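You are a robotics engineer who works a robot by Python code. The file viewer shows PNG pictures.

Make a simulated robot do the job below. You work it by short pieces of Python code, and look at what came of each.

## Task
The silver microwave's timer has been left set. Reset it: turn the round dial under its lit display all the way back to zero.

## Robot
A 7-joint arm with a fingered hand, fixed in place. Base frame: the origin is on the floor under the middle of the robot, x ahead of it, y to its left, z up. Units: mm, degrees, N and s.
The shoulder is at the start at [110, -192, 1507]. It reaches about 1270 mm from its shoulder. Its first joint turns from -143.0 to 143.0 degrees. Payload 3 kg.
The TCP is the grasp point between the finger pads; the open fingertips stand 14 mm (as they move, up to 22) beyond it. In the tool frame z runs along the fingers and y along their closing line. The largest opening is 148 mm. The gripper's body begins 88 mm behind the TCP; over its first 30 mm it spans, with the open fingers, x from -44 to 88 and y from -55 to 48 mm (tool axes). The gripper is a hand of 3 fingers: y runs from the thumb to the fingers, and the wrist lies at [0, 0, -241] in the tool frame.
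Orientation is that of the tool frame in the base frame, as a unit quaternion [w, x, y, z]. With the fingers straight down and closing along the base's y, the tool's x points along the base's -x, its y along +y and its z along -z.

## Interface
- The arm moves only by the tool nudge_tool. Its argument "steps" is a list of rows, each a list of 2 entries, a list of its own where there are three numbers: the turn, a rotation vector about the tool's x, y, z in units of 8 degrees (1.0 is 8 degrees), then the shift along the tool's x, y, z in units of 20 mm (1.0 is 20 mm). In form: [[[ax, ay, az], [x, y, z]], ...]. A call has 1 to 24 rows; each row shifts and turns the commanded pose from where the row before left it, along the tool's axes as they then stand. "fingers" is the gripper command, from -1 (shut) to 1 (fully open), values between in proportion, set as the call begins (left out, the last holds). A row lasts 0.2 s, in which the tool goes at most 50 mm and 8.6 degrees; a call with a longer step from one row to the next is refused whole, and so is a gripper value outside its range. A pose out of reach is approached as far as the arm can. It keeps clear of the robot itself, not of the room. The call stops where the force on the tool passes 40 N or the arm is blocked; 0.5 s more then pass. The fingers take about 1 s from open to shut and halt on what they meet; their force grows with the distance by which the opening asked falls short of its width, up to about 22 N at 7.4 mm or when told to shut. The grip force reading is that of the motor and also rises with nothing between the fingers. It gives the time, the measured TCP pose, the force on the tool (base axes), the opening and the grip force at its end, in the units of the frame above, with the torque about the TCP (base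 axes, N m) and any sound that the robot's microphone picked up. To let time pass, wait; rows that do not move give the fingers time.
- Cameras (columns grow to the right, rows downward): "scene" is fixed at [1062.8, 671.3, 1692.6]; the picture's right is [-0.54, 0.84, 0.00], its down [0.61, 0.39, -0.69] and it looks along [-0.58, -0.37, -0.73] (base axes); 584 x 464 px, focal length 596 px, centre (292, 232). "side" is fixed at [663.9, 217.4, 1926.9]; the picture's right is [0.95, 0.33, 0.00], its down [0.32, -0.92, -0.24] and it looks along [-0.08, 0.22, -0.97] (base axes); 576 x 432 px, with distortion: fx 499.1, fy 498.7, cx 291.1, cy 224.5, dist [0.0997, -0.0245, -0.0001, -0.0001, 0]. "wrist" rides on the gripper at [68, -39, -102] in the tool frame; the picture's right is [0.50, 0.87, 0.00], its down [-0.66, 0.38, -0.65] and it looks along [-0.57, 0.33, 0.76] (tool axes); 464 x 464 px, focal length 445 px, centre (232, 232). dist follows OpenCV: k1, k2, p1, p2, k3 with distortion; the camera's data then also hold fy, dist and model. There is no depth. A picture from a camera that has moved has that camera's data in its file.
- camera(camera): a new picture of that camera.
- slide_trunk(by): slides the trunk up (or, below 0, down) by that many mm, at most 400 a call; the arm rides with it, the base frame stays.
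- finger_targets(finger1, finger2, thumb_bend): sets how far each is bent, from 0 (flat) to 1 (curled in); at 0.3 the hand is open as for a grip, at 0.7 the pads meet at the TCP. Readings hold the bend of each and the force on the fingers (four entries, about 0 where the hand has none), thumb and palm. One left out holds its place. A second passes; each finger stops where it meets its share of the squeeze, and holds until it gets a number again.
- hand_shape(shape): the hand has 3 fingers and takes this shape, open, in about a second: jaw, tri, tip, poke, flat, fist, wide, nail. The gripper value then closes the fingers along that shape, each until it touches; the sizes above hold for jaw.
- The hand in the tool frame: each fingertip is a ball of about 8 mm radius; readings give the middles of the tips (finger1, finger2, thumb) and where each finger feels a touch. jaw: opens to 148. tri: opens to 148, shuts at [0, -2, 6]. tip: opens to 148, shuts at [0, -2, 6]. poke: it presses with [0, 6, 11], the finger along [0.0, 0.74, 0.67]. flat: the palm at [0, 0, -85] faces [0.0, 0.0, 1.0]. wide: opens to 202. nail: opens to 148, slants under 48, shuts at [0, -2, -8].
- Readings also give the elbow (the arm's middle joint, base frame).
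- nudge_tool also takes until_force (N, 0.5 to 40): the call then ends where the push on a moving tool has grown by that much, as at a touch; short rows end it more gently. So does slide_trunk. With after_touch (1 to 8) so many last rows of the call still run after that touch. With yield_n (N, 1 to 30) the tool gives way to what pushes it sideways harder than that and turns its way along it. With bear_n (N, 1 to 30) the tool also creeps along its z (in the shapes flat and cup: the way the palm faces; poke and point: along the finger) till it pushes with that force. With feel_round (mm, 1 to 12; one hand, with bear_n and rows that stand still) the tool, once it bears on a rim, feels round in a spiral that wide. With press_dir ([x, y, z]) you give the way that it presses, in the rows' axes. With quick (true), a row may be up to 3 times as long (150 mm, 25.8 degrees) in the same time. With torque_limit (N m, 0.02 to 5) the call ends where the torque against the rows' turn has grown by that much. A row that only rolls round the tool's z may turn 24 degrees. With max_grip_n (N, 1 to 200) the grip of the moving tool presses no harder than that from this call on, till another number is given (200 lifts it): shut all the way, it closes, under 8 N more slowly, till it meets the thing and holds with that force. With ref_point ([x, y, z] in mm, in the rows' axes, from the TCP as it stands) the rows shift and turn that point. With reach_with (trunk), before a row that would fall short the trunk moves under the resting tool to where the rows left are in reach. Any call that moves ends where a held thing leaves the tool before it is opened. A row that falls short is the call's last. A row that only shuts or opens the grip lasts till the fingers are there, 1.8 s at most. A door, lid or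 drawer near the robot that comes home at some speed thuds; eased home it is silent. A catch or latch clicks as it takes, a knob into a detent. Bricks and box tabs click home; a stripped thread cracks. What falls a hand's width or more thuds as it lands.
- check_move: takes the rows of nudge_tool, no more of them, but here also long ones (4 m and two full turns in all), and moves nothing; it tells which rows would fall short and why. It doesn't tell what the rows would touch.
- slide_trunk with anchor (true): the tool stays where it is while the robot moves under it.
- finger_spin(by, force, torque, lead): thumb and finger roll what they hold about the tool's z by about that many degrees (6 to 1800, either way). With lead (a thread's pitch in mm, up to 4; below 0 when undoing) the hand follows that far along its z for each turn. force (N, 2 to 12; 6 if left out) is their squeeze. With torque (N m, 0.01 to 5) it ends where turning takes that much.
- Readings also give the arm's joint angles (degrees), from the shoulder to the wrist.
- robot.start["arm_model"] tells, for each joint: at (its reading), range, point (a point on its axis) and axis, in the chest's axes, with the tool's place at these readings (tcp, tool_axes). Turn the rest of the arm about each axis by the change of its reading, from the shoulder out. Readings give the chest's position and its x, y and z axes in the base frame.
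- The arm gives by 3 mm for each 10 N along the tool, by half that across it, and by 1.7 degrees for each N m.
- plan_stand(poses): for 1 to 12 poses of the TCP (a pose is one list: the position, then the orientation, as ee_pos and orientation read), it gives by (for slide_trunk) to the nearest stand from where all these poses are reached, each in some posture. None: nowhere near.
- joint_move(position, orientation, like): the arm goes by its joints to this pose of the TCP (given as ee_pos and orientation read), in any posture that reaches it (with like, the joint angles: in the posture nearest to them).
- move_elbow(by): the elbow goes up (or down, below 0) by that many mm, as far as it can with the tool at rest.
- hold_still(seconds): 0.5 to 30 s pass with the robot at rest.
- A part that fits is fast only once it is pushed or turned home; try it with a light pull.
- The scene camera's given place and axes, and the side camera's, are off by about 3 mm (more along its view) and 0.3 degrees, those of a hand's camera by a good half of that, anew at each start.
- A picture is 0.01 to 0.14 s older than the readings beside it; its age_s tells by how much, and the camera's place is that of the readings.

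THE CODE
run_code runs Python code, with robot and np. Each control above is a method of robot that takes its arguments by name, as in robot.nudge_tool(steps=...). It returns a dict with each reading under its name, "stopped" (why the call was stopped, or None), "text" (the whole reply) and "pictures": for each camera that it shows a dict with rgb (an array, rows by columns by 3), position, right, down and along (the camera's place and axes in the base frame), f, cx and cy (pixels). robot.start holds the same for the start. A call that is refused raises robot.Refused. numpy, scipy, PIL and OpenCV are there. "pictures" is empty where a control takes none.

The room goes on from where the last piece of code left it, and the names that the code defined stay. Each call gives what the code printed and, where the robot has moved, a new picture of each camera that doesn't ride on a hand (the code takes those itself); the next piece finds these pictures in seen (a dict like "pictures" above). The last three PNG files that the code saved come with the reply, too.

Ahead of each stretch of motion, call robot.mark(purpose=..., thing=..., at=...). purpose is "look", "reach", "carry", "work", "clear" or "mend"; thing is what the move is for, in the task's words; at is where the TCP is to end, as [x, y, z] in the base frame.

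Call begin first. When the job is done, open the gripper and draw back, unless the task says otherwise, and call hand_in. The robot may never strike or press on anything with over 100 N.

Request:
begin()

```text
The code runs in /workdir/runs/start0.
t: 0.0
ee_pos: [324.6, 568.7, 1219.4]
orientation: [-0.001, -0.001, 1.0, 0.0]
contact_force: [0.1, -0.7, 0.1]
moment: [0.01, -0.03, 0.05]
opening: 147.9
grasp_force: 0.1
shape: jaw
bend: [0.3, 0.3, 0.3]
finger forces: [0.0, 0.1, 0.0, 0.0, 0.0, 0.0]
fingertips: [[71.5, 40.7, 6.4], [-71.3, 40.5, 5.4], [0.6, -82.3, 5.8]]
joint angles: [-41.6, 35.2, -21.0, 4.1, 11.8, -39.3, -2.0]
elbow: [313.7, 306.9, 1472.4]
trunk travel left (down, up): [-625.0, 265.0]
chest position: [0.3, 1.0, 1423.9]
chest axes: [[1.0, 0.0004, -0.001], [-0.0004, 1.0, -0.0008], [0.001, 0.0008, 1.0]]
at 0 s; pictures: scene, side
```

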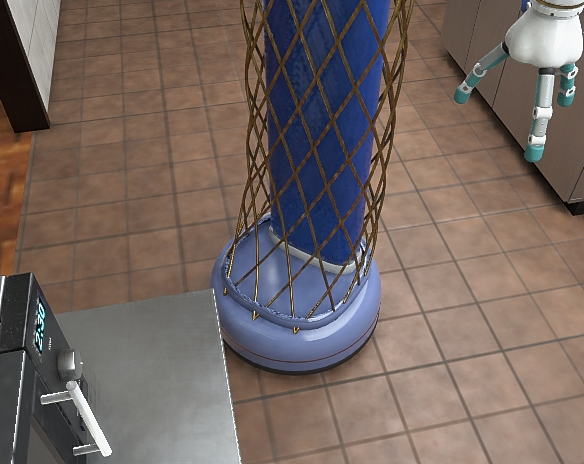

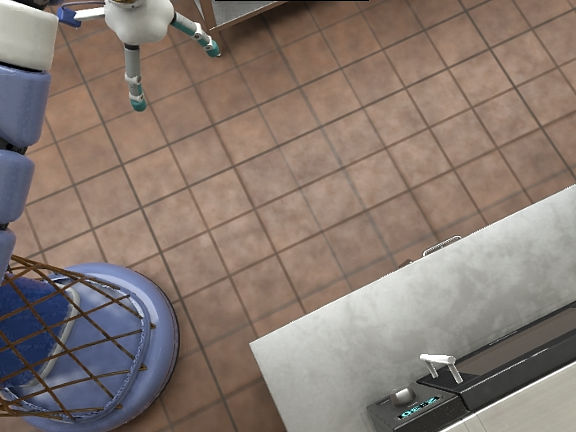

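```python
from PIL import Image
import cv2
s=robot.start
print({k:v for k,v in s.items() if k not in('pictures','text')})
for n,p in s['pictures'].items():
    print(n,{k:v for k,v in p.items() if k!='rgb'})
def crop(p,box,sc,name):
    im=Image.fromarray(p['rgb']).crop(box); im=im.resize((im.width*sc,im.height*sc),Image.BICUBIC); im.save(name)
crop(s['pictures']['scene'],(0,260,160,464),5,'a.png')
crop(s['pictures']['side'],(350,330,510,432),6,'b.png')
w=robot.camera(camera='wrist')
print({k:v for k,v in w['pictures']['wrist'].items() if k!='rgb'})
Image.fromarray(w['pictures']['wrist']['rgb']).save('c.png')
```

```text
{'stopped': None, 't': 0.0, 'ee_pos': [324.6, 568.7, 1219.4], 'orientation': [-0.001, -0.001, 1.0, 0.0], 'contact_force': [0.1, -0.7, 0.1], 'moment': [0.01, -0.03, 0.05], 'opening': 147.9, 'grasp_force': 0.1, 'shape': 'jaw', 'bend': [0.3, 0.3, 0.3], 'finger forces': [0.0, 0.1, 0.0, 0.0, 0.0, 0.0], 'fingertips': [[71.5, 40.7, 6.4], [-71.3, 40.5, 5.4], [0.6, -82.3, 5.8]], 'joint angles': [-41.6, 35.2, -21.0, 4.1, 11.8, -39.3, -2.0], 'elbow': [313.7, 306.9, 1472.4], 'trunk travel left (down, up)': [-625.0, 265.0], 'chest position': [0.3, 1.0, 1423.9], 'chest axes': [[1.0, 0.0004, -0.001], [-0.0004, 1.0, -0.0008], [0.001, 0.0008, 1.0]], 'arm_model': {'at': [-41.58, 35.25, -20.96, 4.14, 11.84, -39.3, -2.01], 'range': [[-141.0, 141.0], [-24.0, 37.0], [-36.0, 36.0], [-17.0, 37.0], [-164.0, 164.0], [-39.0, 39.0], [-172.0, 172.0]], 'point': [[108.5, -193.3, 85.0], [199.1, -112.9, -91.3], [290.9, 6.6, -49.4], [312.9, 307.8, 47.5], [315.3, 378.0, 84.8], [321.9, 566.2, 39.3], [321.9, 566.2, -20.7]], 'axis': [[0.001, 0.0008, -1.0], [1.9909, -2.2442, 0.0002], [0.408, 0.3618, -1.9242], [3.8986, -0.5196, 0.7289], [0.0301, 0.883, 0.4684], [2.9982, -0.1037, 0.0027], [0.0009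, 0.0004, -1.0]], 'slides': [False, False, False, False, False, False, False], 'tcp': [322.1, 566.3, -201.4], 'tool_axes': [[-1.0, -0.0005, -0.0009], [-0.0005, 1.0, 0.0004], [0.0009, 0.0004, -1.0]]}}
scene {'position': array([1062.8,  671.3, 1692.6]), 'right': array([-0.5418,  0.8405,  0.    ]), 'down': array([ 0.6111,  0.394 , -0.6866]), 'along': array([-0.577 , -0.372 , -0.7271]), 'f': 595.6, 'cx': 292.0, 'cy': 232.0, 'age_s': 0.037}
wrist {'position': array([ 256.3,  529. , 1320.9]), 'right': array([-0.5008,  0.8656, -0.001 ]), 'down': array([0.6556, 0.3801, 0.6524]), 'along': array([ 0.5651,  0.3261, -0.7579]), 'f': 444.6, 'cx': 232.0, 'cy': 232.0, 'age_s': 0.031}
side {'position': array([ 663.9,  217.4, 1926.9]), 'right': array([0.9452, 0.3266, 0.    ]), 'down': array([ 0.3172, -0.9182, -0.2374]), 'along': array([-0.0775,  0.2244, -0.9714]), 'f': 499.1, 'cx': 291.1, 'cy': 224.5, 'fy': 498.7, 'dist': array([ 0.0997, -0.0245, -0.0001, -0.0001,  0.    ]), 'model': 'radial', 'age_s': 0.035}
{'position': array([ 256.3,  529. , 1320.9]), 'right': array([-0.5008,  0.8656, -0.001 ]), 'down': array([0.6556, 0.3801, 0.6524]), 'along': array([ 0.5651,  0.3261, -0.7579]), 'f': 444.6, 'cx': 232.0, 'cy': 232.0, 'age_s': 0.031}
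at 0 s; pictures: a.png, b.png, c.png
```

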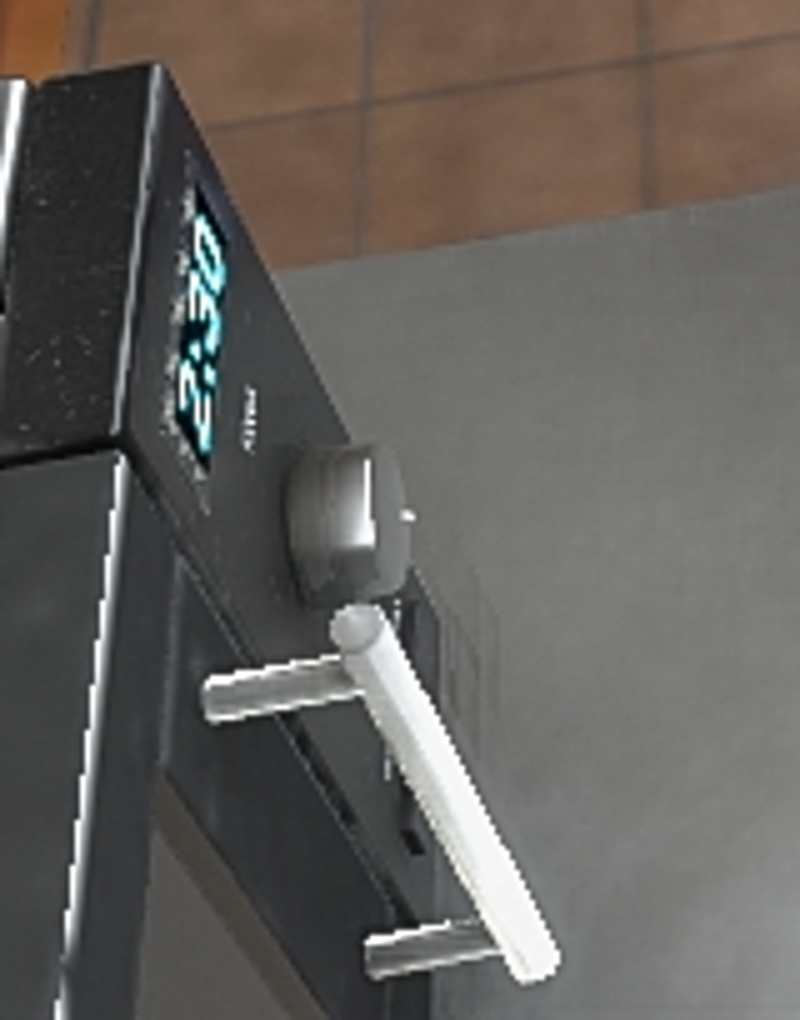

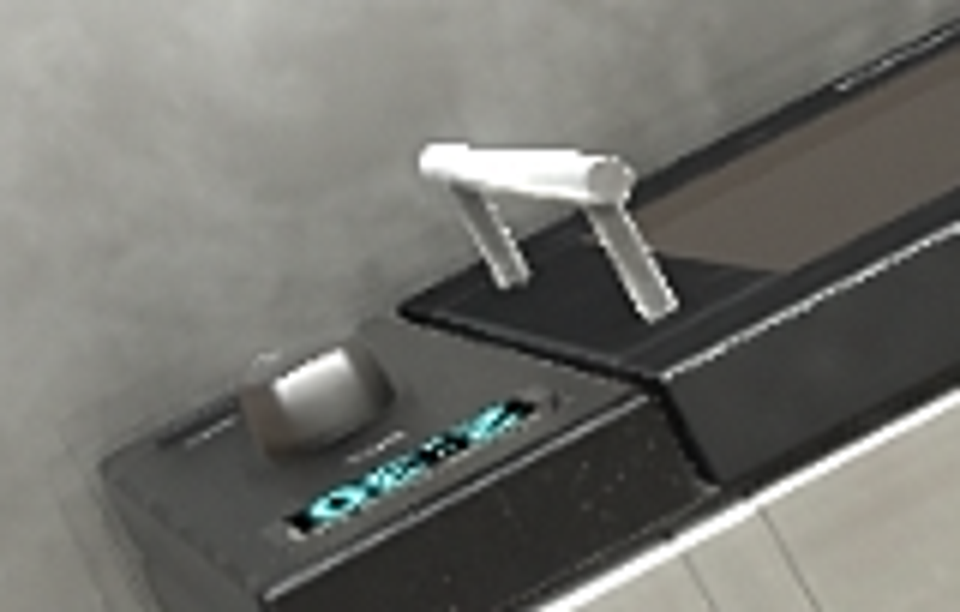

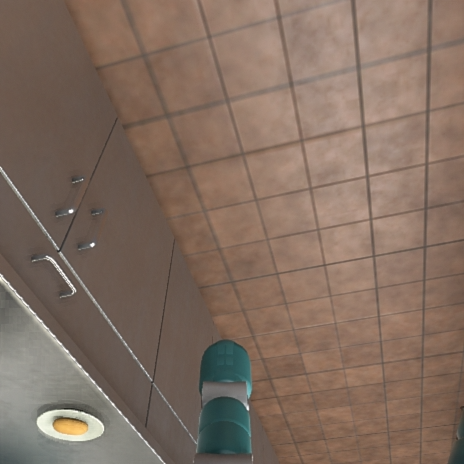

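```python
from scipy.spatial.transform import Rotation as Rot
def ray(p,u,v):
    if 'dist' in p:
        K=np.array([[p['f'],0,p['cx']],[0,p['fy'],p['cy']],[0,0,1]])
        x,y=cv2.undistortPoints(np.array([[[u,v]]],float),K,p['dist'])[0,0]
    else: x,y=(u-p['cx'])/p['f'],(v-p['cy'])/p['f']
    d=p['along']+x*p['right']+y*p['down']; return p['position'],d/np.linalg.norm(d)
def proj(p,X):
    X=np.atleast_2d(X)-p['position']; z=X@p['along']; x=X@p['right']/z; y=X@p['down']/z
    if 'dist' in p:
        r2=x*x+y*y; k=1+p['dist'][0]*r2+p['dist'][1]*r2*r2; x=x*k;y=y*k
    return np.c_[x*p['f']+p['cx'],y*p.get('fy',p['f'])+p['cy']]
def tri(rs):
    A=np.zeros((3,3));b=np.zeros(3)
    for o,d in rs:
        M=np.eye(3)-np.outer(d,d);A+=M;b+=M@o
    X=np.linalg.solve(A,b); return X,[round(np.linalg.norm(np.cross(X-o,d)),1) for o,d in rs]
SC,SD=s['pictures']['scene'],s['pictures']['side']
def T(a,b): return tri([ray(SC,a[0]/5,260+a[1]/5),ray(SD,350+b[0]/6,330+b[1]/6)])
for n,a,b in [('corner',(160,62),(262,600)),('gap',(120,435),(650,392)),('htop',(357,627),(608,178)),('hbot',(535,965),(432,158)),('post1',(208,700),(660,312)),('post2',(370,955),(512,280)),('mark',(408,515),(266,357)),('knobfront',(385,520),(290,375)),('min',(250,420),(378,445)),('disp0',(208,245),(335,503)),('disp2',(195,415),(495,420))]:
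    X,e=T(a,b);print(n,X.round(1),e)
print('counter',tri([ray(SC,213,289),ray(SD,250,343)]))
print(robot.start['text'][:300])
```

```text
corner [ 845.   156.2 1131.7] [np.float64(1.5), np.float64(1.5)]
gap [ 921.5  234.1 1133.4] [np.float64(1.7), np.float64(1.7)]
htop [ 914.2  283.1 1086.8] [np.float64(2.5), np.float64(2.5)]
hbot [914.1 283.7 905.8] [np.float64(3.8), np.float64(3.8)]
post1 [ 941.   255.9 1067.4] [np.float64(2.3), np.float64(2.3)]
post2 [940.6 255.7 928. ] [np.float64(2.6), np.float64(2.6)]
mark [860.7 208.4 992.1] [np.float64(2.3), np.float64(2.3)]
knobfront [867.  206.6 996.3] [np.float64(1.4), np.float64(1.4)]
min [ 881.5  197.7 1056.5] [np.float64(2.1), np.float64(2.1)]
disp0 [ 864.4  181.5 1098.2] [np.float64(2.1), np.float64(2.1)]
disp2 [ 898.6  214.7 1095.1] [np.float64(2.0), np.float64(2.0)]
counter (array([581.70421875, 195.22336936, 842.61141313]), [np.float64(2.9), np.float64(2.9)])
t: 0.0
ee_pos: [324.6, 568.7, 1219.4]
orientation: [-0.001, -0.001, 1.0, 0.0]
contact_force: [0.1, -0.7, 0.1]
moment: [0.01, -0.03, 0.05]
opening: 147.9
grasp_force: 0.1
shape: jaw
bend: [0.3, 0.3, 0.3]
finger forces: [0.0, 0.1, 0.0, 0.0, 0.0, 0.0]
fingertips: [[71.5, 40.7, 6.4], [-71.3, 40.5, 5.4],
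at 0 s; pictures: none, as the robot has not moved
```

```python
from PIL import ImageDraw
u=np.array([76.5,77.9,0]);u/=np.linalg.norm(u); n=np.array([-u[1],u[0],0]); Z=np.array([0,0,1.])
print(u,n)
# counter edge direction
def onz(p,a,b,z):
    o,d=ray(p,a,b);return o+d*(z-o[2])/d[2]
a=onz(SD,250,343,843);b=onz(SD,575,185,843);print(a,b,np.degrees(np.arctan2(*(b-a)[[1,0]])))
a=onz(SD,460,393,1132);b=onz(SD,575,333,1132);print(a,b,np.degrees(np.arctan2(*(b-a)[[1,0]])))
def over(p,box,sc,C,r,h,name):
    im=Image.fromarray(p['rgb']).crop(box); im=im.resize((im.width*sc,im.height*sc),Image.BICUBIC);d=ImageDraw.Draw(im)
    t=np.linspace(0,2*np.pi,60)
    for hh,c in((0,'red'),(h,'yellow')):
        P=C+n*hh+r*(np.outer(np.cos(t),u)+np.outer(np.sin(t),Z))
        q=(proj(p,P)-box[:2])*sc
        d.line([tuple(x) for x in q],fill=c)
    im.save(name)
C=np.array([883.,194,1008])
over(SC,(40,335,100,395),14,C,20,22,'a.png');over(SD,(375,372,435,422),14,C,20,22,'b.png')
```

```text
[0.70066639 0.71348904 0.        ] [-0.71348904  0.70066639  0.        ]
[579.56915458 197.15320525 843.        ] [1142.44972321  758.36532582  843.        ] 44.914958114350654
[ 922.01982965  239.12624095 1132.        ] [1061.25147063  381.45610526 1132.        ] 45.63044114118883
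at 0 s; pictures: a.png, b.png
```

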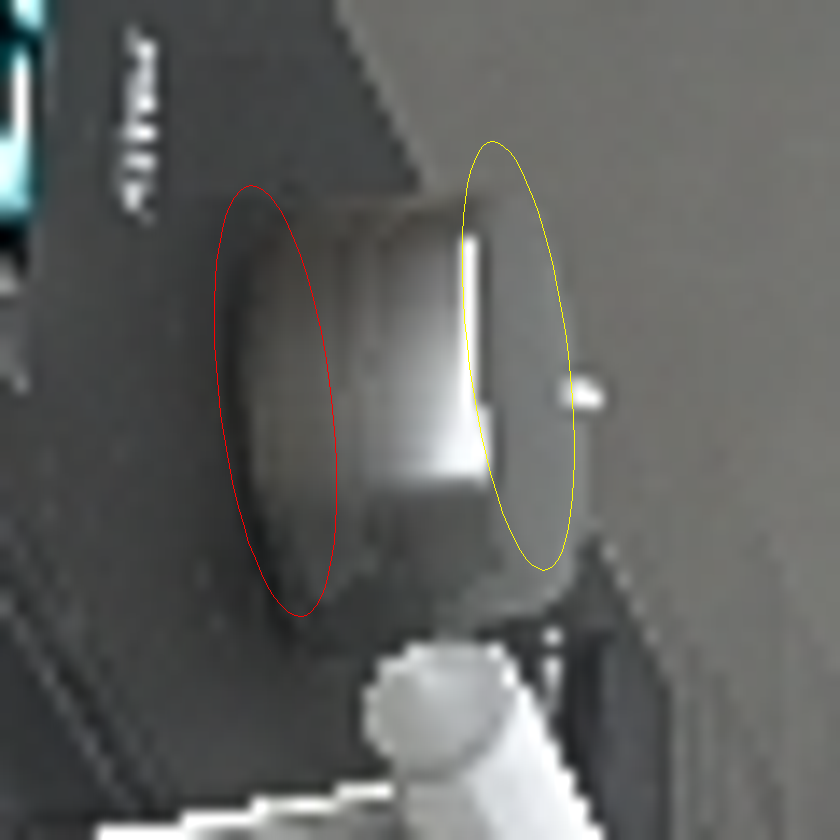

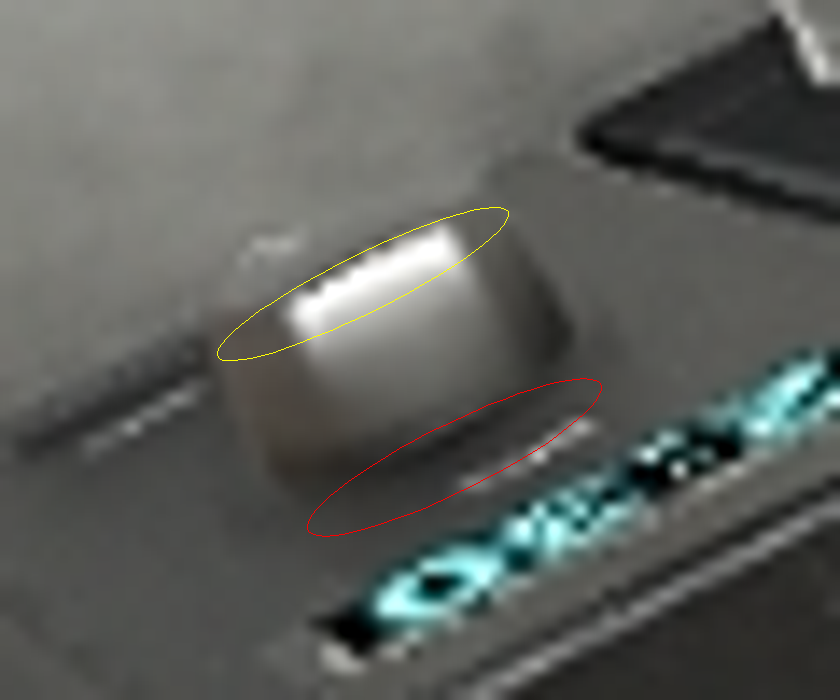

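```python
ang=np.radians(45.2);u=np.array([np.cos(ang),np.sin(ang),0]);n=np.array([-u[1],u[0],0]);f=-n
C=np.array([882.5,197,1005.])
def Rq(q): return Rot.from_quat([q[1],q[2],q[3],q[0]])
def qR(R): q=R.as_quat();return [q[3],q[0],q[1],q[2]]
R0=Rq(s['orientation']);p0=np.array(s['ee_pos'])
def Rt(camang):
    # tool z = f ; camera at camang clockwise from top as seen from the front
    a=np.radians(camang); c=np.cos(a)*Z+np.sin(a)*(-u)
    b=np.arctan2(-39,68)
    x=Rot.from_rotvec(-b*f).apply(c); return Rot.from_matrix(np.c_[x,np.cross(f,x),f])
def rows(p,R,poses):
    out=[]
    for P,Q in poses:
        out.append([(np.degrees((R.inv()*Q).as_rotvec())/8).tolist(),(R.inv().apply(P-p)/20).tolist()]);p,R=P,Q
    return out
for ca in (135,105,75,45):
    R1=Rt(ca)
    poses=[(C+n*130,R1),(C+n*22,R1)]+[(C+n*22,Rt(ca-k)) for k in (60,120,180)]
    r=robot.check_move(steps=rows(p0,R0,poses))
    print(ca,np.degrees((R0.inv()*R1).magnitude()).round(),r['text'])
    print(robot.plan_stand(poses=[list(P)+qR(Q) for P,Q in poses])['text'])
```

```text
135 94.0 would fall short: row 1, 2, 3, 4, 5 (row 1: the arm can't take that pose from this posture; short by 102.0 mm and 17.0 degrees; the last pose is in reach with the trunk moved by -150.0 mm; with reach_with the robot looks for a place from which the rows are in reach)
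fingertips at the last pose, as now bent (base frame): [[855.0, 191.0, 1086.0], [829.0, 165.0, 949.0], [926.0, 262.0, 985.0]]
by: -500.0
105 90.0 would fall short: row 1, 2, 3, 4, 5 (row 1: the arm can't take that pose from this posture; short by 158.0 mm and 25.0 degrees; the last pose is in reach with the trunk moved by -150.0 mm; with reach_with the robot looks for a place from which the rows are in reach)
fingertips at the last pose, as now bent (base frame): [[885.0, 221.0, 1086.0], [814.0, 150.0, 986.0], [911.0, 247.0, 949.0]]
by: -500.0
75 94.0 would fall short: row 1, 2, 3, 4, 5 (row 1: joint 6 at its end (1 is at the shoulder); short by 339.0 mm and 55.0 degrees; the last pose is in reach with the trunk moved by -150.0 mm; with reach_with the robot looks for a place from which the rows are in reach)
fingertips at the last pose, as now bent (base frame): [[911.0, 247.0, 1065.0], [814.0, 150.0, 1028.0], [885.0, 221.0, 927.0]]
by: -500.0
45 105.0 would fall short: row 1, 2, 3, 4, 5 (row 1: joint 2, 6 at its end (1 is at the shoulder); short by 461.0 mm and 82.0 degrees; the last pose is in reach with the trunk moved by -150.0 mm; with reach_with the robot looks for a place from which the rows are in reach)
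fingertips at the last pose, as now bent (base frame): [[926.0, 262.0, 1028.0], [829.0, 165.0, 1065.0], [855.0, 191.0, 928.0]]
by: -500.0
at 0 s; pictures: scene, side
```

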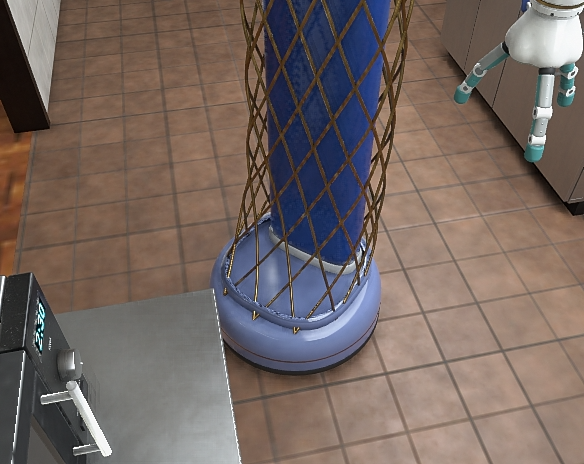

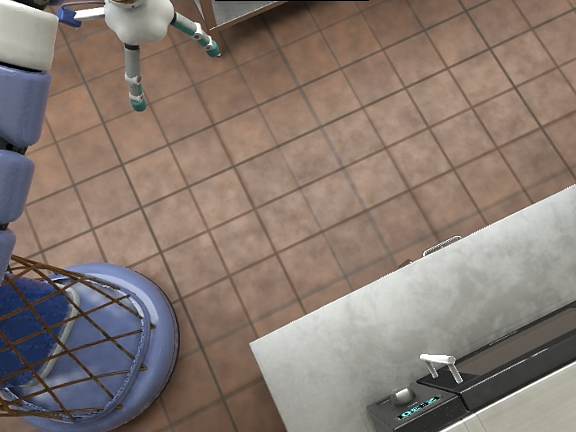

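```python
from scipy.optimize import least_squares
M=s['arm_model'];q0=np.array(M['at']);rng=np.array(M['range']);PT=np.array(M['point']);AX=np.array(M['axis'])
chest0=np.array(s['chest position']);CA=np.array(s['chest axes']).T
def fk(q,dz=0,full=False):
    R=Rot.identity();t=np.zeros(3);pts=[]
    for i in range(7):
        pts.append(R.apply(PT[i])+t)
        Ri=Rot.from_rotvec(AX[i]*np.radians(q[i]-q0[i]))
        t=R.apply(PT[i]-Ri.apply(PT[i]))+t;R=R*Ri
    p=R.apply(M['tcp'])+t;Q=R*Rot.from_matrix(np.array(M['tool_axes']).T)
    o=chest0+[0,0,dz]
    if full: return np.array([CA@x+o for x in pts+[p]])
    return CA@p+o,Rot.from_matrix(CA)*Q
print(fk(q0)[0],qR(fk(q0)[1]))
mid=rng.mean(1);half=(rng[:,1]-rng[:,0])/2
def ik(P,Q,dz,qi,w=2.0,ref=None):
    def res(q):
        p,R=fk(q,dz)
        return np.r_[p-P,np.degrees((R*Q.inv()).as_rotvec())*4,w*((q-mid)/half)**3 if ref is None else w*(q-ref)/half]
    r=least_squares(res,np.clip(qi,rng[:,0]+.01,rng[:,1]-.01),bounds=(rng[:,0],rng[:,1]),max_nfev=80)
    return r.x,np.linalg.norm(r.fun[:6])
rs=np.random.default_rng(0)
for dz in (-150,-250,-350,-400,-500):
    sols=[]
    for k in range(8):
        q,e=ik(C+n*20,Rt(105),dz,q0 if k==0 else mid+half*rs.uniform(-.8,.8,7))
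        if e<2 and not any(np.abs(q-x).max()<10 for x in sols): sols.append(q);print(dz,k,q.round(0),round(e,1),fk(q,dz,True)[3].round())
```

```text
[ 321.97208  567.26772 1221.72486] [np.float64(-5.013989321663222e-05), np.float64(-0.0004500796637847985), np.float64(0.999999877500152), np.float64(-0.00019978480574373367)]
-250 0 [-48.  26.  -2.   2. -91. -32. -42.] 0.0 [ 459.  280. 1016.]
-250 4 [-39.  25.   4.   5.  93.  25. 131.] 0.0 [571. 156. 987.]
-350 0 [-49.  28.  -1.   4. -91. -32. -54.] 0.0 [460. 285. 968.]
-400 0 [-47.  29.  -3.   4. -92. -33. -58.] 0.0 [464. 282. 952.]
at 0 s; pictures: none, as the robot has not moved
```

```python
np.set_printoptions(suppress=True,linewidth=150)
for dz in (-200,-250,-300,-350,-400,-500):
    for qi in ([-48,26,-2,2,-91,-32,-42],[-39,25,4,5,93,25,131]):
        q=np.array(qi,float)
        for d in (20,80,140):
            q,e=ik(C+n*d,Rt(105),dz,q)
            print(dz,d,q.round(0),round(e,1),fk(q,dz,True)[3].round())
for d in (20,60,100,130):
    print(d,robot.plan_stand(poses=[list(C+n*d)+qR(Rt(a)) for a in (105,30,-60)])['text'])
```

```text
-200 20 [-39.  25.  -9.   1. -92. -34. -34.] 0.3 [ 471.  264. 1051.]
-200 80 [-43.  25.  -9.   1. -92. -35. -34.] 1.1 [ 437.  288. 1052.]
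-200 140 [-47.  25. -10.   1. -91. -37. -35.] 4.9 [ 402.  311. 1053.]
-200 20 [-38.  25.   4.   2.  90.  25. 144.] 0.3 [ 572.  157. 1044.]
-200 80 [-42.  25.   4.   1.  90.  27. 145.] 1.1 [ 546.  190. 1047.]
-200 140 [-47.  25.   4.   1.  91.  28. 145.] 4.9 [ 517.  222. 1049.]
-250 20 [-48.  26.  -2.   2. -91. -32. -42.] 0.0 [ 459.  280. 1016.]
-250 80 [-52.  26.  -3.   2. -90. -34. -42.] 0.0 [ 426.  304. 1020.]
-250 140 [-49.  26.  -8.   1. -91. -36. -39.] 0.2 [ 401.  318. 1031.]
-250 20 [-39.  25.   4.   5.  93.  25. 131.] 0.0 [571. 156. 987.]
-250 80 [-43.  25.   5.   5.  93.  27. 132.] 0.0 [544. 190. 991.]
-250 140 [-47.  26.   4.   2.  91.  28. 139.] 0.2 [ 519.  224. 1022.]
-300 20 [-50.  27.  -1.   3. -91. -32. -49.] 0.0 [458. 284. 990.]
-300 80 [-54.  27.  -1.   3. -91. -34. -48.] 0.0 [423. 308. 995.]
-300 140 [-54.  27.  -4.   2. -91. -36. -45.] 0.1 [ 394.  326. 1004.]
-300 20 [-39.  26.   5.   6.  95.  25. 124.] 0.0 [573. 158. 959.]
-300 80 [-44.  26.   5.   6.  94.  26. 125.] 0.0 [545. 192. 963.]
-300 140 [-48.  27.   5.   4.  92.  28. 129.] 0.0 [517. 226. 982.]
-350 20 [-49.  28.  -1.   4. -91. -32. -54.] 0.0 [460. 285. 968.]
-350 80 [-53.  28.  -2.   3. -92. -34. -53.] 0.0 [425. 309. 972.]
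-350 140 [-54.  29.  -4.   2. -92. -36. -50.] 0.1 [395. 327. 983.]
-350 20 [-40.  27.   5.   6.  95.  25. 120.] 0.0 [575. 161. 942.]
-350 80 [-45.  27.   6.   6.  94.  26. 121.] 0.0 [547. 195. 946.]
-350 140 [-49.  28.   5.   4.  92.  28. 125.] 0.0 [518. 228. 965.]
-400 20 [-47.  29.  -3.   4. -92. -33. -58.] 0.0 [464. 282. 952.]
-400 80 [-51.  30.  -4.   3. -93. -34. -56.] 0.0 [429. 306. 957.]
-400 140 [-50.  30.  -7.   2. -92. -36. -52.] 0.1 [400. 320. 973.]
-400 20 [-40.  29.   5.   5.  95.  25. 119.] 0.0 [576. 163. 935.]
-400 80 [-45.  29.   5.   5.  94.  26. 119.] 0.0 [548. 197. 939.]
-400 140 [-48.  30.   4.   2.  91.  28. 125.] 0.1 [520. 227. 966.]
-500 20 [-38.  33. -10.   1. -90. -34. -59.] 6.8 [467. 258. 943.]
-500 80 [-42.  33. -10.   1. -91. -35. -59.] 7.6 [433. 283. 943.]
-500 140 [-47.  33. -10.   1. -92. -36. -59.] 11.3 [398. 306. 942.]
-500 20 [-38.  33.   4.   1.  92.  25. 121.] 6.8 [569. 153. 945.]
-500 80 [-42.  33.   4.   1.  91.  26. 121.] 7.6 [542. 186. 945.]
-500 140 [-47.  33.   4.   1.  90.  27. 121.] 11.3 [513. 217. 944.]
20 by: -500.0
60 by: -500.0
100 by: -500.0
130 by: -500.0
at 0 s; pictures: scene, side
```

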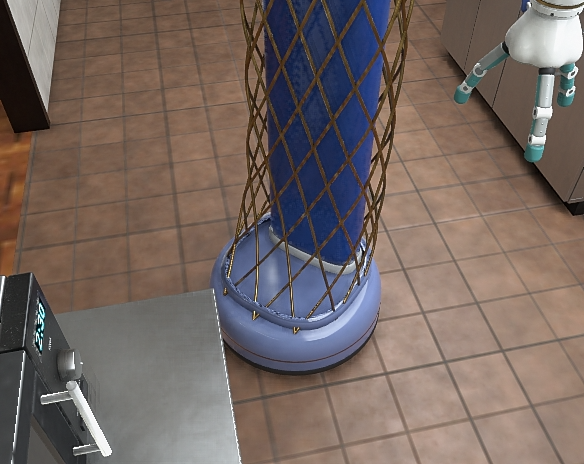

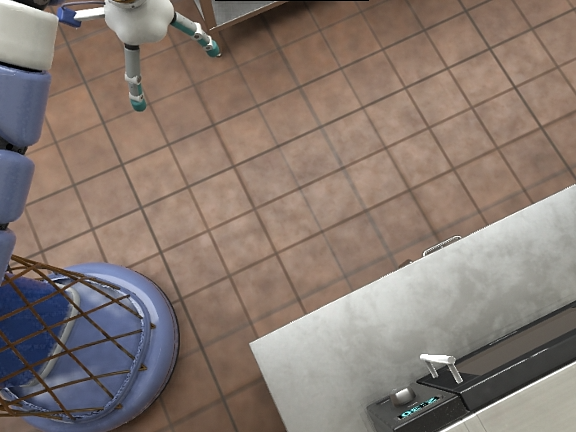

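```python
print('cabinet corner',onz(SC,572,214,0),onz(SD,213,30,0),onz(SC,443,52,0),onz(SD,290,3,0))
def ease(N):
    t=np.arange(1,N+1)/N
    v=np.minimum(1,np.minimum((np.arange(N)+.7)/3,(N-np.arange(N)-.3)/3));return np.cumsum(v)/v.sum()
def line(p,R,P,Q,N,e=True):
    rv=(R.inv()*Q).as_rotvec()
    return [(p+(P-p)*t,R*Rot.from_rotvec(rv*t)) for t in (ease(N) if e else np.arange(1,N+1)/N)]
for dz in (-280,-330,-380):
    up=np.array([0,0,-dz])
    for ca in (105,):
        R1=Rt(ca)
        poses=line(p0,R0,C+n*120+up,R1,16)+[(C+n*70+up,R1),(C+n*20+up,R1)]+[(C+n*20+up,Rt(ca-k)) for k in (60,120,190)]
        print(dz,ca,robot.check_move(steps=rows(p0,R0,poses))['text'])
        q=q0.copy()
        for P,Q in poses:
            q,e=ik(P,Q,0,q,w=3,ref=q.copy())
            if dz==-330: print(q.round(0),round(e,1))
```

```text
cabinet corner [-974.4460328   698.19479383   -0.        ] [ -90.62280712 1369.69622578    0.        ] [-1865.85263683  -234.23976066     0.        ] [ 180.10371753 1603.38839517    0.        ]
-280 105 would fall short: row 3, 4, 5, 6, 7, 8, 9, 10, 11, 12, 13, 14, 15, 16, 17, 18, 19, 20, 21 (row 3: joint 2, 6 at its end (1 is at the shoulder); short by 7.0 mm and 1.0 degrees; another posture of the arm reaches the last pose; with reach_with the robot looks for a place from which the rows are in reach)
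fingertips at the last pose, as now bent (base frame): [[895.0, 229.0, 1361.0], [813.0, 147.0, 1280.0], [904.0, 238.0, 1219.0]]
-330 105 would fall short: row 3, 4, 5, 6, 7, 8, 9, 10, 11, 12, 13, 14, 15, 16, 17, 18, 19, 20, 21 (row 3: joint 2, 6 at its end (1 is at the shoulder); short by 16.0 mm and 3.0 degrees; another posture of the arm reaches the last pose; with reach_with the robot looks for a place from which the rows are in reach)
fingertips at the last pose, as now bent (base frame): [[895.0, 229.0, 1411.0], [813.0, 147.0, 1329.0], [904.0, 238.0, 1269.0]]
[-43.  36. -20.   3.  11. -39.  -4.] 0.0
[-45.  36. -18.   2.   7. -39.  -7.] 0.0
[-49.  37. -16.   1.   1. -39. -12.] 0.0
[-54.  37. -12.  -0.  -8. -39. -17.] 0.0
[-60.  37.  -8.  -1. -18. -39. -22.] 0.1
[-67.  36.  -3.  -1. -29. -39. -28.] 0.3
[-69.  36.  -2.  -1. -37. -39. -32.] 0.9
[-68.  35.  -1.  -1. -45. -39. -35.] 0.2
[-67.  34.  -2.  -1. -51. -39. -37.] 0.0
[-65.  34.  -2.  -1. -58. -38. -38.] 0.0
[-64.  33.  -2.  -1. -64. -37. -39.] 0.0
[-62.  32.  -2.  -2. -70. -37. -39.] 0.0
[-59.  32.  -2.  -2. -77. -36. -39.] 0.0
[-57.  31.  -3.  -2. -83. -35. -39.] 0.0
[-54.  30.  -3.  -2. -87. -35. -39.] 0.0
[-53.  30.  -4.  -1. -88. -35. -39.] 0.0
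[-51.  30.  -2.  -2. -88. -34. -37.] 0.0
[-48.  30.  -2.  -2. -89. -32. -36.] 0.0
[-46.  31.  -4.  -3. -88. -33. -94.] 0.0
[ -44.   31.   -5.   -4.  -88.  -33. -153.] 0.0
[ -47.   34.   -3.  -17.  -97.  -30. -172.] 80.0
-380 105 would fall short: row 3, 4, 5, 6, 7, 8, 9, 10, 11, 12, 13, 14, 15, 16, 17, 18, 19, 20, 21 (row 3: joint 2, 6 at its end (1 is at the shoulder); short by 21.0 mm and 3.0 degrees; another posture of the arm reaches the last pose; with reach_with the robot looks for a place from which the rows are in reach)
fingertips at the last pose, as now bent (base frame): [[895.0, 229.0, 1461.0], [813.0, 147.0, 1379.0], [904.0, 238.0, 1319.0]]
at 0 s; pictures: scene, side
```

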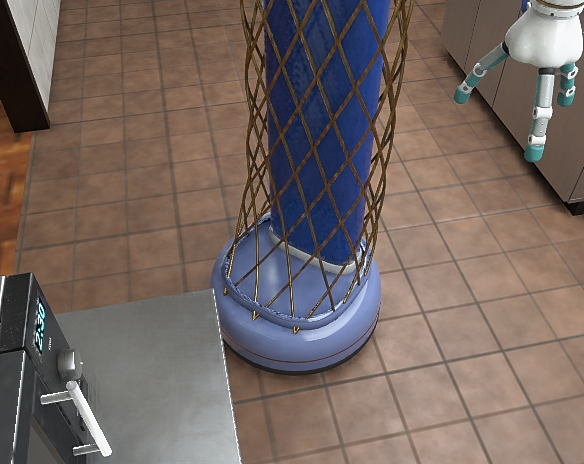

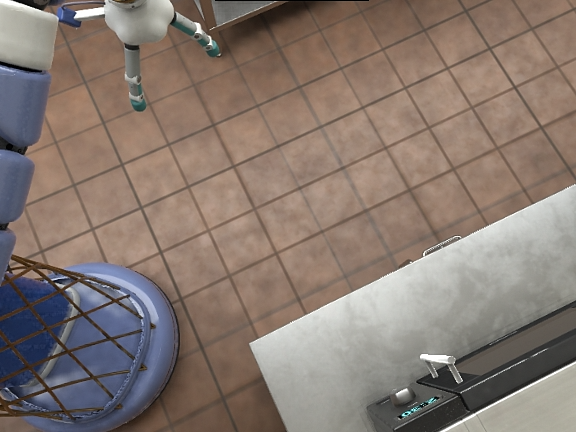

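```python
def jpath(qa,qb,N,P,Q,pa,Ra):
    out=[]
    p_a,R_a=fk(qa);p_b,R_b=fk(qb)
    for t in ease(N):
        p,R=fk(qa+(qb-qa)*t)
        p=p+(pa-p_a)*(1-t)+(P-p_b)*t
        R=Rot.from_rotvec((Ra*R_a.inv()).as_rotvec()*(1-t)+(Q*R_b.inv()).as_rotvec()*t)*R
        out.append((p,R))
    return out
for dz in (-260,-300,-340,-380):
    up=np.array([0,0,-dz]);ca=190
    R1=Rt(ca)
    qb,e=ik(C+n*120+up,R1,0,np.array([-54,28,-3,2.5,-91,-36,35.]))
    path=jpath(q0,qb,19,C+n*120+up,R1,p0,R0)
    poses=path+[(C+n*70+up,R1),(C+n*20+up,R1)]+[(C+n*20+up,Rt(ca-k)) for k in (60,120,190)]
    rw=rows(p0,R0,poses)
    print(dz,qb.round(),robot.check_move(steps=rw)['text'])
    print('max step',max(np.linalg.norm(r[0])*8 for r in rw[:19]),max(np.linalg.norm(r[1])*20 for r in rw[:19]))
    if dz==-300: print(np.array([p-up for p,R in path]).round())
```

```text
-260 [-52.  26.  -4.   2. -91. -35.  43.] every row is in reach
fingertips at the last pose, as now bent (base frame): [[820.0, 154.0, 1308.0], [871.0, 204.0, 1185.0], [921.0, 255.0, 1308.0]]
max step 7.984818421900346 45.60401888924461
-300 [-55.  27.  -3.   2. -91. -35.  39.] every row is in reach
fingertips at the last pose, as now bent (base frame): [[820.0, 154.0, 1348.0], [870.0, 204.0, 1225.0], [921.0, 255.0, 1348.0]]
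max step 7.842933623693583 45.404438138041385
[[ 335.  569.  917.]
 [ 360.  568.  911.]
 [ 400.  565.  901.]
 [ 444.  556.  892.]
 [ 487.  544.  885.]
 [ 528.  529.  879.]
 [ 567.  510.  876.]
 [ 603.  489.  875.]
 [ 638.  466.  877.]
 [ 669.  442.  881.]
 [ 697.  417.  889.]
 [ 721.  392.  899.]
 [ 743.  367.  912.]
 [ 761.  344.  928.]
 [ 775.  323.  947.]
 [ 786.  305.  967.]
 [ 793.  291.  987.]
 [ 796.  284. 1000.]
 [ 797.  282. 1005.]]
-340 [-55.  28.  -3.   3. -92. -35.  35.] every row is in reach
fingertips at the last pose, as now bent (base frame): [[821.0, 155.0, 1388.0], [871.0, 205.0, 1265.0], [921.0, 255.0, 1388.0]]
max step 7.740176869091593 45.4950295708985
-380 [-53.  29.  -4.   3. -93. -35.  32.] every row is in reach
fingertips at the last pose, as now bent (base frame): [[820.0, 154.0, 1428.0], [870.0, 204.0, 1305.0], [920.0, 255.0, 1428.0]]
max step 7.68159827455152 45.72335713176281
at 0 s; pictures: scene, side
```

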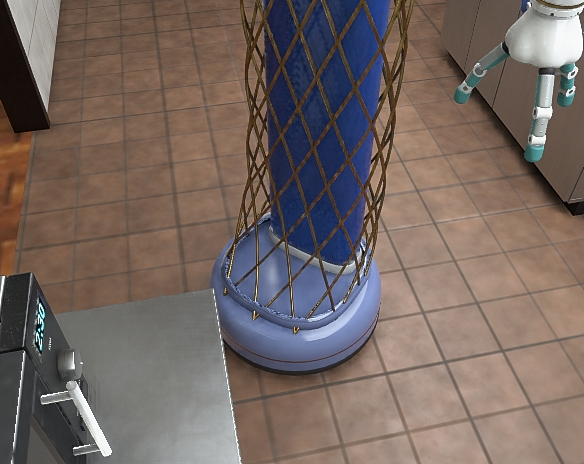

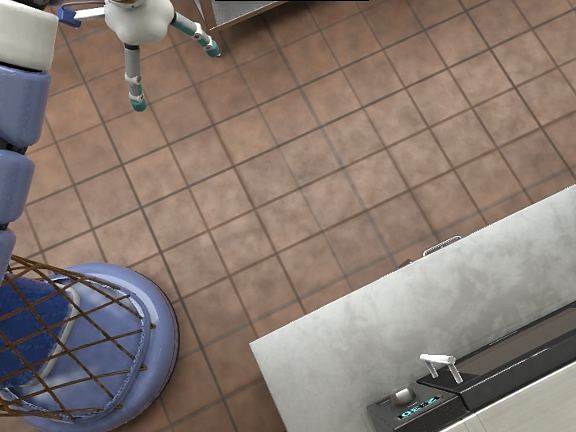

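```python
def clear_counter(P,R):
    pts=[[71,41,6],[-71,41,6],[0,-82,6],[100,-57,-102],[0,0,0]]
    W=P+R.apply(pts); out=(W-[582,195,0])@n; hz=W[:,2]-843
    return np.min(np.where(out>0,np.hypot(out,np.maximum(hz,0)),hz))
def mkpath(qa,pa,Ra,P,Q,qb,N=19):
    path=jpath(qa,qb,N,P,Q,pa,Ra);out=[]
    for (p,R),t in zip(path,ease(N)):
        p=p.copy();p[2]=pa[2]+(P[2]-pa[2])*t;out.append((p,R))
    return out
for dz in (-260,-280,-300):
    up=np.array([0,0,-dz]);ca=190
    R1=Rt(ca)
    qb,e=ik(C+n*120+up,R1,0,np.array([-54,28,-3,2.5,-91,-36,35.]))
    path=mkpath(q0,p0,R0,C+n*120+up,R1,qb)
    poses=path+[(C+n*70+up,R1),(C+n*12+up,R1)]+[(C+n*12+up,Rt(ca-k)) for k in (60,120,195)]
    rw=rows(p0,R0,poses)
    print(dz,qb.round(),robot.check_move(steps=rw)['text'])
    print('max step',max(np.linalg.norm(r[0])*8 for r in rw[:19]),max(np.linalg.norm(r[1])*20 for r in rw[:19]))
    print([round(clear_counter(p-up,R)) for p,R in path])
```

```text
-260 [-52.  26.  -4.   2. -91. -35.  43.] every row is in reach
fingertips at the last pose, as now bent (base frame): [[829.0, 152.0, 1314.0], [871.0, 194.0, 1185.0], [929.0, 252.0, 1301.0]]
max step 7.984818421900346 44.22390362649948
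[398, 385, 362, 333, 296, 262, 234, 213, 191, 164, 142, 124, 111, 112, 110, 85, 63, 53, 50]
-280 [-54.  27.  -3.   2. -91. -35.  41.] every row is in reach
fingertips at the last pose, as now bent (base frame): [[829.0, 152.0, 1334.0], [871.0, 194.0, 1205.0], [929.0, 252.0, 1321.0]]
max step 7.90864235311319 44.46789804723518
[393, 380, 357, 328, 291, 256, 227, 205, 184, 157, 134, 118, 107, 107, 107, 84, 63, 53, 50]
-300 [-55.  27.  -3.   2. -91. -35.  39.] every row is in reach
fingertips at the last pose, as now bent (base frame): [[829.0, 151.0, 1354.0], [871.0, 194.0, 1225.0], [929.0, 252.0, 1341.0]]
max step 7.842933623693583 44.80866474845605
[389, 375, 352, 324, 285, 250, 220, 197, 177, 150, 127, 110, 102, 102, 103, 82, 62, 53, 50]
at 0 s; pictures: scene, side
```

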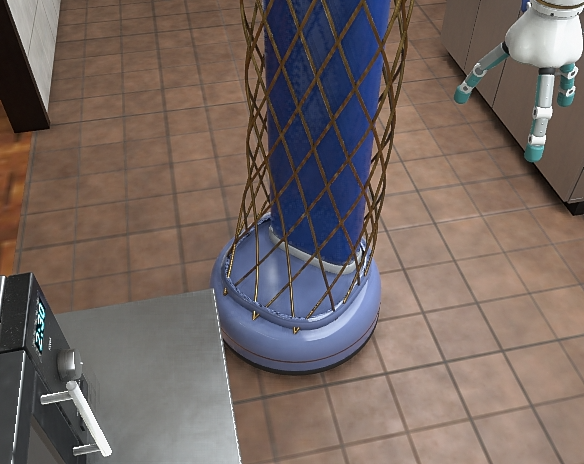

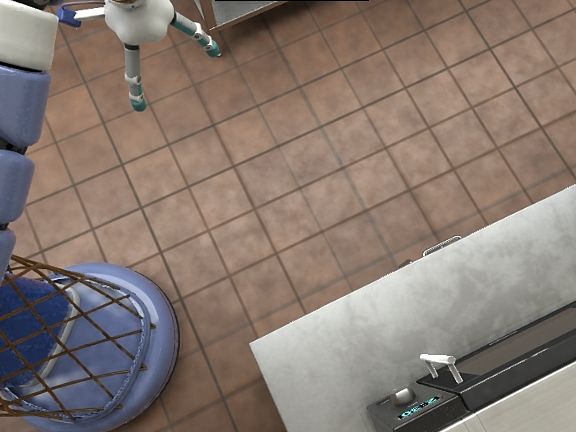

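```python
def show(r):
    print({k:r[k] for k in ('stopped','t','ee_pos','orientation','contact_force','moment','opening','grasp_force','fingertips','finger forces','joint angles','elbow','chest position') if k in r})
R1=Rt(190);P1=C+n*100
robot.mark(purpose='reach',thing='the round dial of the silver microwave',at=P1.round(1).tolist())
r=robot.slide_trunk(by=-280);show(r)
pa=np.array(r['ee_pos']);Ra=Rq(r['orientation']);qa=np.array(r['joint angles'])
dz=r['chest position'][2]-chest0[2];up=np.array([0,0,-dz])
qb,e=ik(P1+up,R1,0,np.array([-54,28,-3,2.5,-91,-36,35.]))
path=[(p-up,R) for p,R in mkpath(qa,pa+up,Ra,P1+up,R1,qb)]
rw=rows(pa,Ra,path)
chk=robot.check_move(steps=rw+rows(P1,R1,[(C+n*12,R1)]+[(C+n*12,Rt(190-k)) for k in (60,120,195)]))['text'];print(chk)
if chk.startswith('every row'):
    r=robot.nudge_tool(steps=rw,fingers=-0.05);show(r)
    W1=robot.camera(camera='wrist')['pictures']['wrist']
    Image.fromarray(W1['rgb']).resize((928,928),Image.BICUBIC).save('c.png')
```

```text
{'stopped': None, 't': 3.7, 'ee_pos': [324.5, 568.2, 939.2], 'orientation': [-0.001, -0.001, 1.0, 0.0], 'contact_force': [-0.1, 0.2, -0.2], 'moment': [-0.01, -0.02, -0.02], 'opening': 147.9, 'grasp_force': 0.0, 'fingertips': [[71.5, 40.7, 6.4], [-71.3, 40.5, 5.4], [0.6, -82.3, 5.8]], 'finger forces': [0.0, 0.0, 0.0, 0.1, 0.0, 0.0], 'joint angles': [-41.7, 35.3, -20.9, 4.1, 12.0, -39.3, -2.1], 'elbow': [316.6, 310.4, 1190.4], 'chest position': [0.3, 1.5, 1143.0]}
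every row is in reach
fingertips at the last pose, as now bent (base frame): [[829.0, 152.0, 1054.0], [871.0, 194.0, 925.0], [929.0, 252.0, 1042.0]]
{'stopped': None, 't': 8.8, 'ee_pos': [808.7, 264.7, 1006.4], 'orientation': [0.706, 0.475, 0.524, -0.031], 'contact_force': [-0.8, -0.7, 0.0], 'moment': [0.0, 0.02, 0.01], 'opening': 70.0, 'grasp_force': 0.1, 'fingertips': [[37.3, 21.3, 5.9], [-36.3, 21.9, 5.6], [0.6, -43.0, 5.4]], 'finger forces': [0.1, 0.0, 0.1, 0.0, 0.0, 0.0], 'joint angles': [-36.9, 33.7, -15.6, -6.0, -78.7, -36.7, 55.4], 'elbow': [432.6, 281.3, 1079.2], 'chest position': [1.4, 1.5, 1143.2]}
at 9 s; pictures: scene, side, c.png
```

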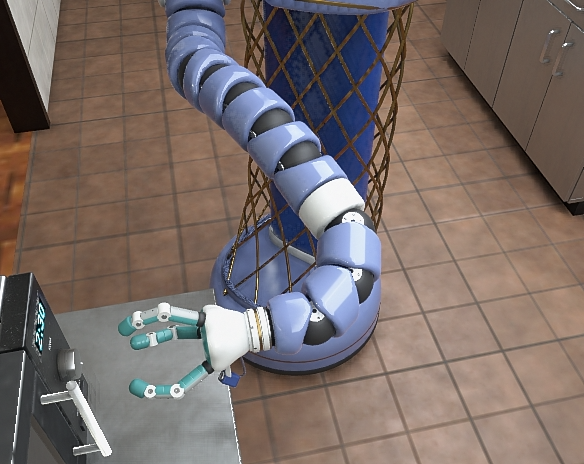

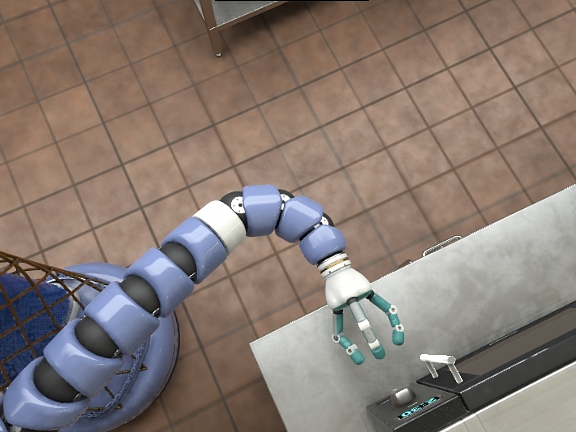

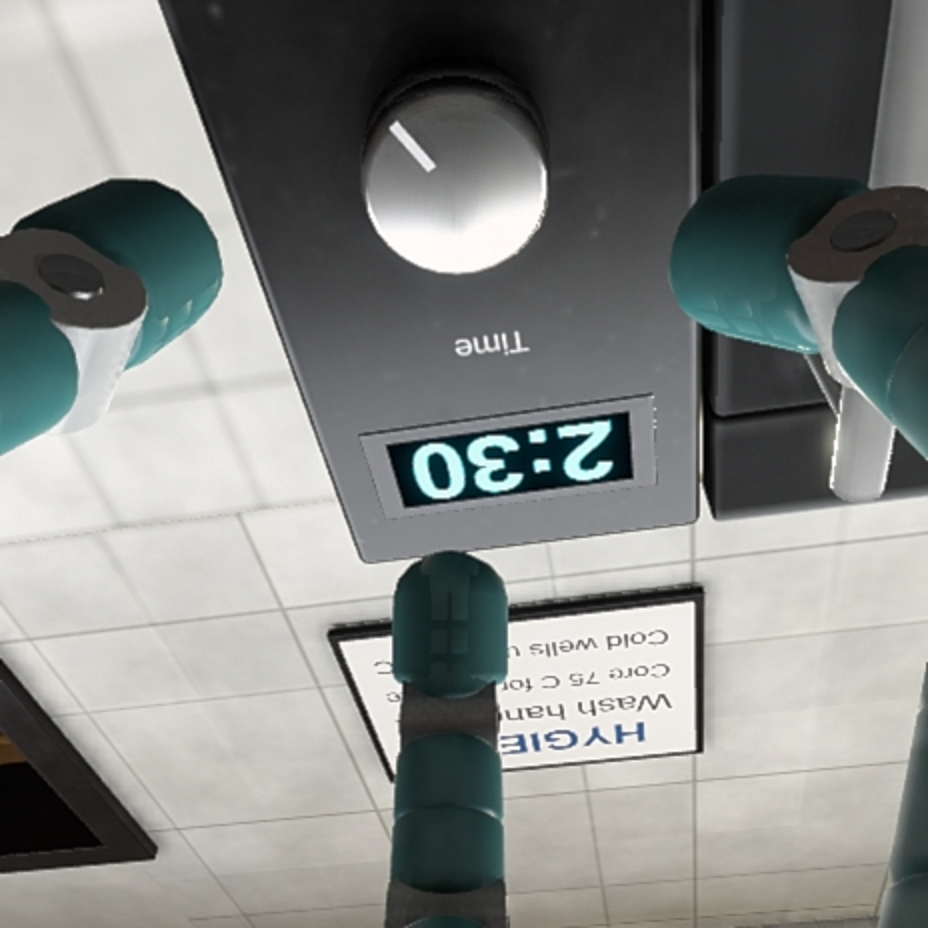

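```python
S1=dict(seen)
print({k:v for k,v in W1.items() if k!='rgb'})
im=Image.fromarray(W1['rgb']).crop((168,25,288,145)).resize((960,960),Image.BICUBIC)
a=np.asarray(im).astype(float)/255;Image.fromarray((a**0.6*255).astype('uint8')).save('a.png')
over(W1,(168,25,288,145),8,C,21,22,'b.png')
# panel corners from three cameras
for nm,a,b,w in [('corner',(160,62),(262,600),(365,563)),('gap',(120,435),(650,392),(698,523)),('min',(250,420),(378,445),(491,346)),('mark',(408,515),(266,357),(412,146)),('htop',(357,627),(608,178),(857,490))]:
    X,e=tri([ray(SC,a[0]/5,260+a[1]/5),ray(SD,350+b[0]/6,330+b[1]/6),ray(W1,w[0]/2,w[1]/2)]);print(nm,X.round(1),np.array(e),'u,n,z',((X-C)@np.c_[u,n,Z]).round(1))
pc=np.array(r['ee_pos']);Rc=Rq(r['orientation'])
tips=pc+Rc.apply(r['fingertips'])
def dots(p,box,sc,X,name):
    im=Image.fromarray(p['rgb']).crop(box); im=im.resize((im.width*sc,im.height*sc),Image.BICUBIC);d=ImageDraw.Draw(im)
    for x in X:
        q=(proj(p,x)[0]-box[:2])*sc;rr=8*p['f']/((x-p['position'])@p['along'])*sc
        d.ellipse([q[0]-rr,q[1]-rr,q[0]+rr,q[1]+rr],outline='red')
    return im
i1=dots(S1['scene'],(100,305,170,405),8,tips,'');i2=dots(S1['side'],(340,315,420,415),8,tips,'')
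im=Image.new('RGB',(i1.width+i2.width,800));im.paste(i1,(0,0));im.paste(i2,(i1.width,0));im.save('c.png')
```

```text
{'position': array([745.4, 346.8, 930.7]), 'right': array([0.6934, 0.7002, 0.1702]), 'down': array([-0.554 ,  0.367 ,  0.7472]), 'along': array([ 0.4608, -0.6124,  0.6424]), 'f': 444.6, 'cx': 232.0, 'cy': 232.0, 'age_s': 0.045}
corner [ 843.1  157.2 1135.6] [4.1 0.3 3.9] u,n,z [-56.   -0.1 130.6]
gap [ 919.7  234.2 1137.2] [4.  1.2 3.6] u,n,z [ 52.6  -0.2 132.2]
min [ 879.8  197.3 1059. ] [3.9 1.8 3.8] u,n,z [-1.7  2.2 54. ]
mark [859.1 208.  994.9] [3.9 2.  3.7] u,n,z [ -8.6  24.3 -10.1]
htop [ 912.9  283.5 1091.8] [4.3 2.2 2.9] u,n,z [82.7 39.4 86.8]
at 9 s; pictures: a.png, b.png, c.png
```

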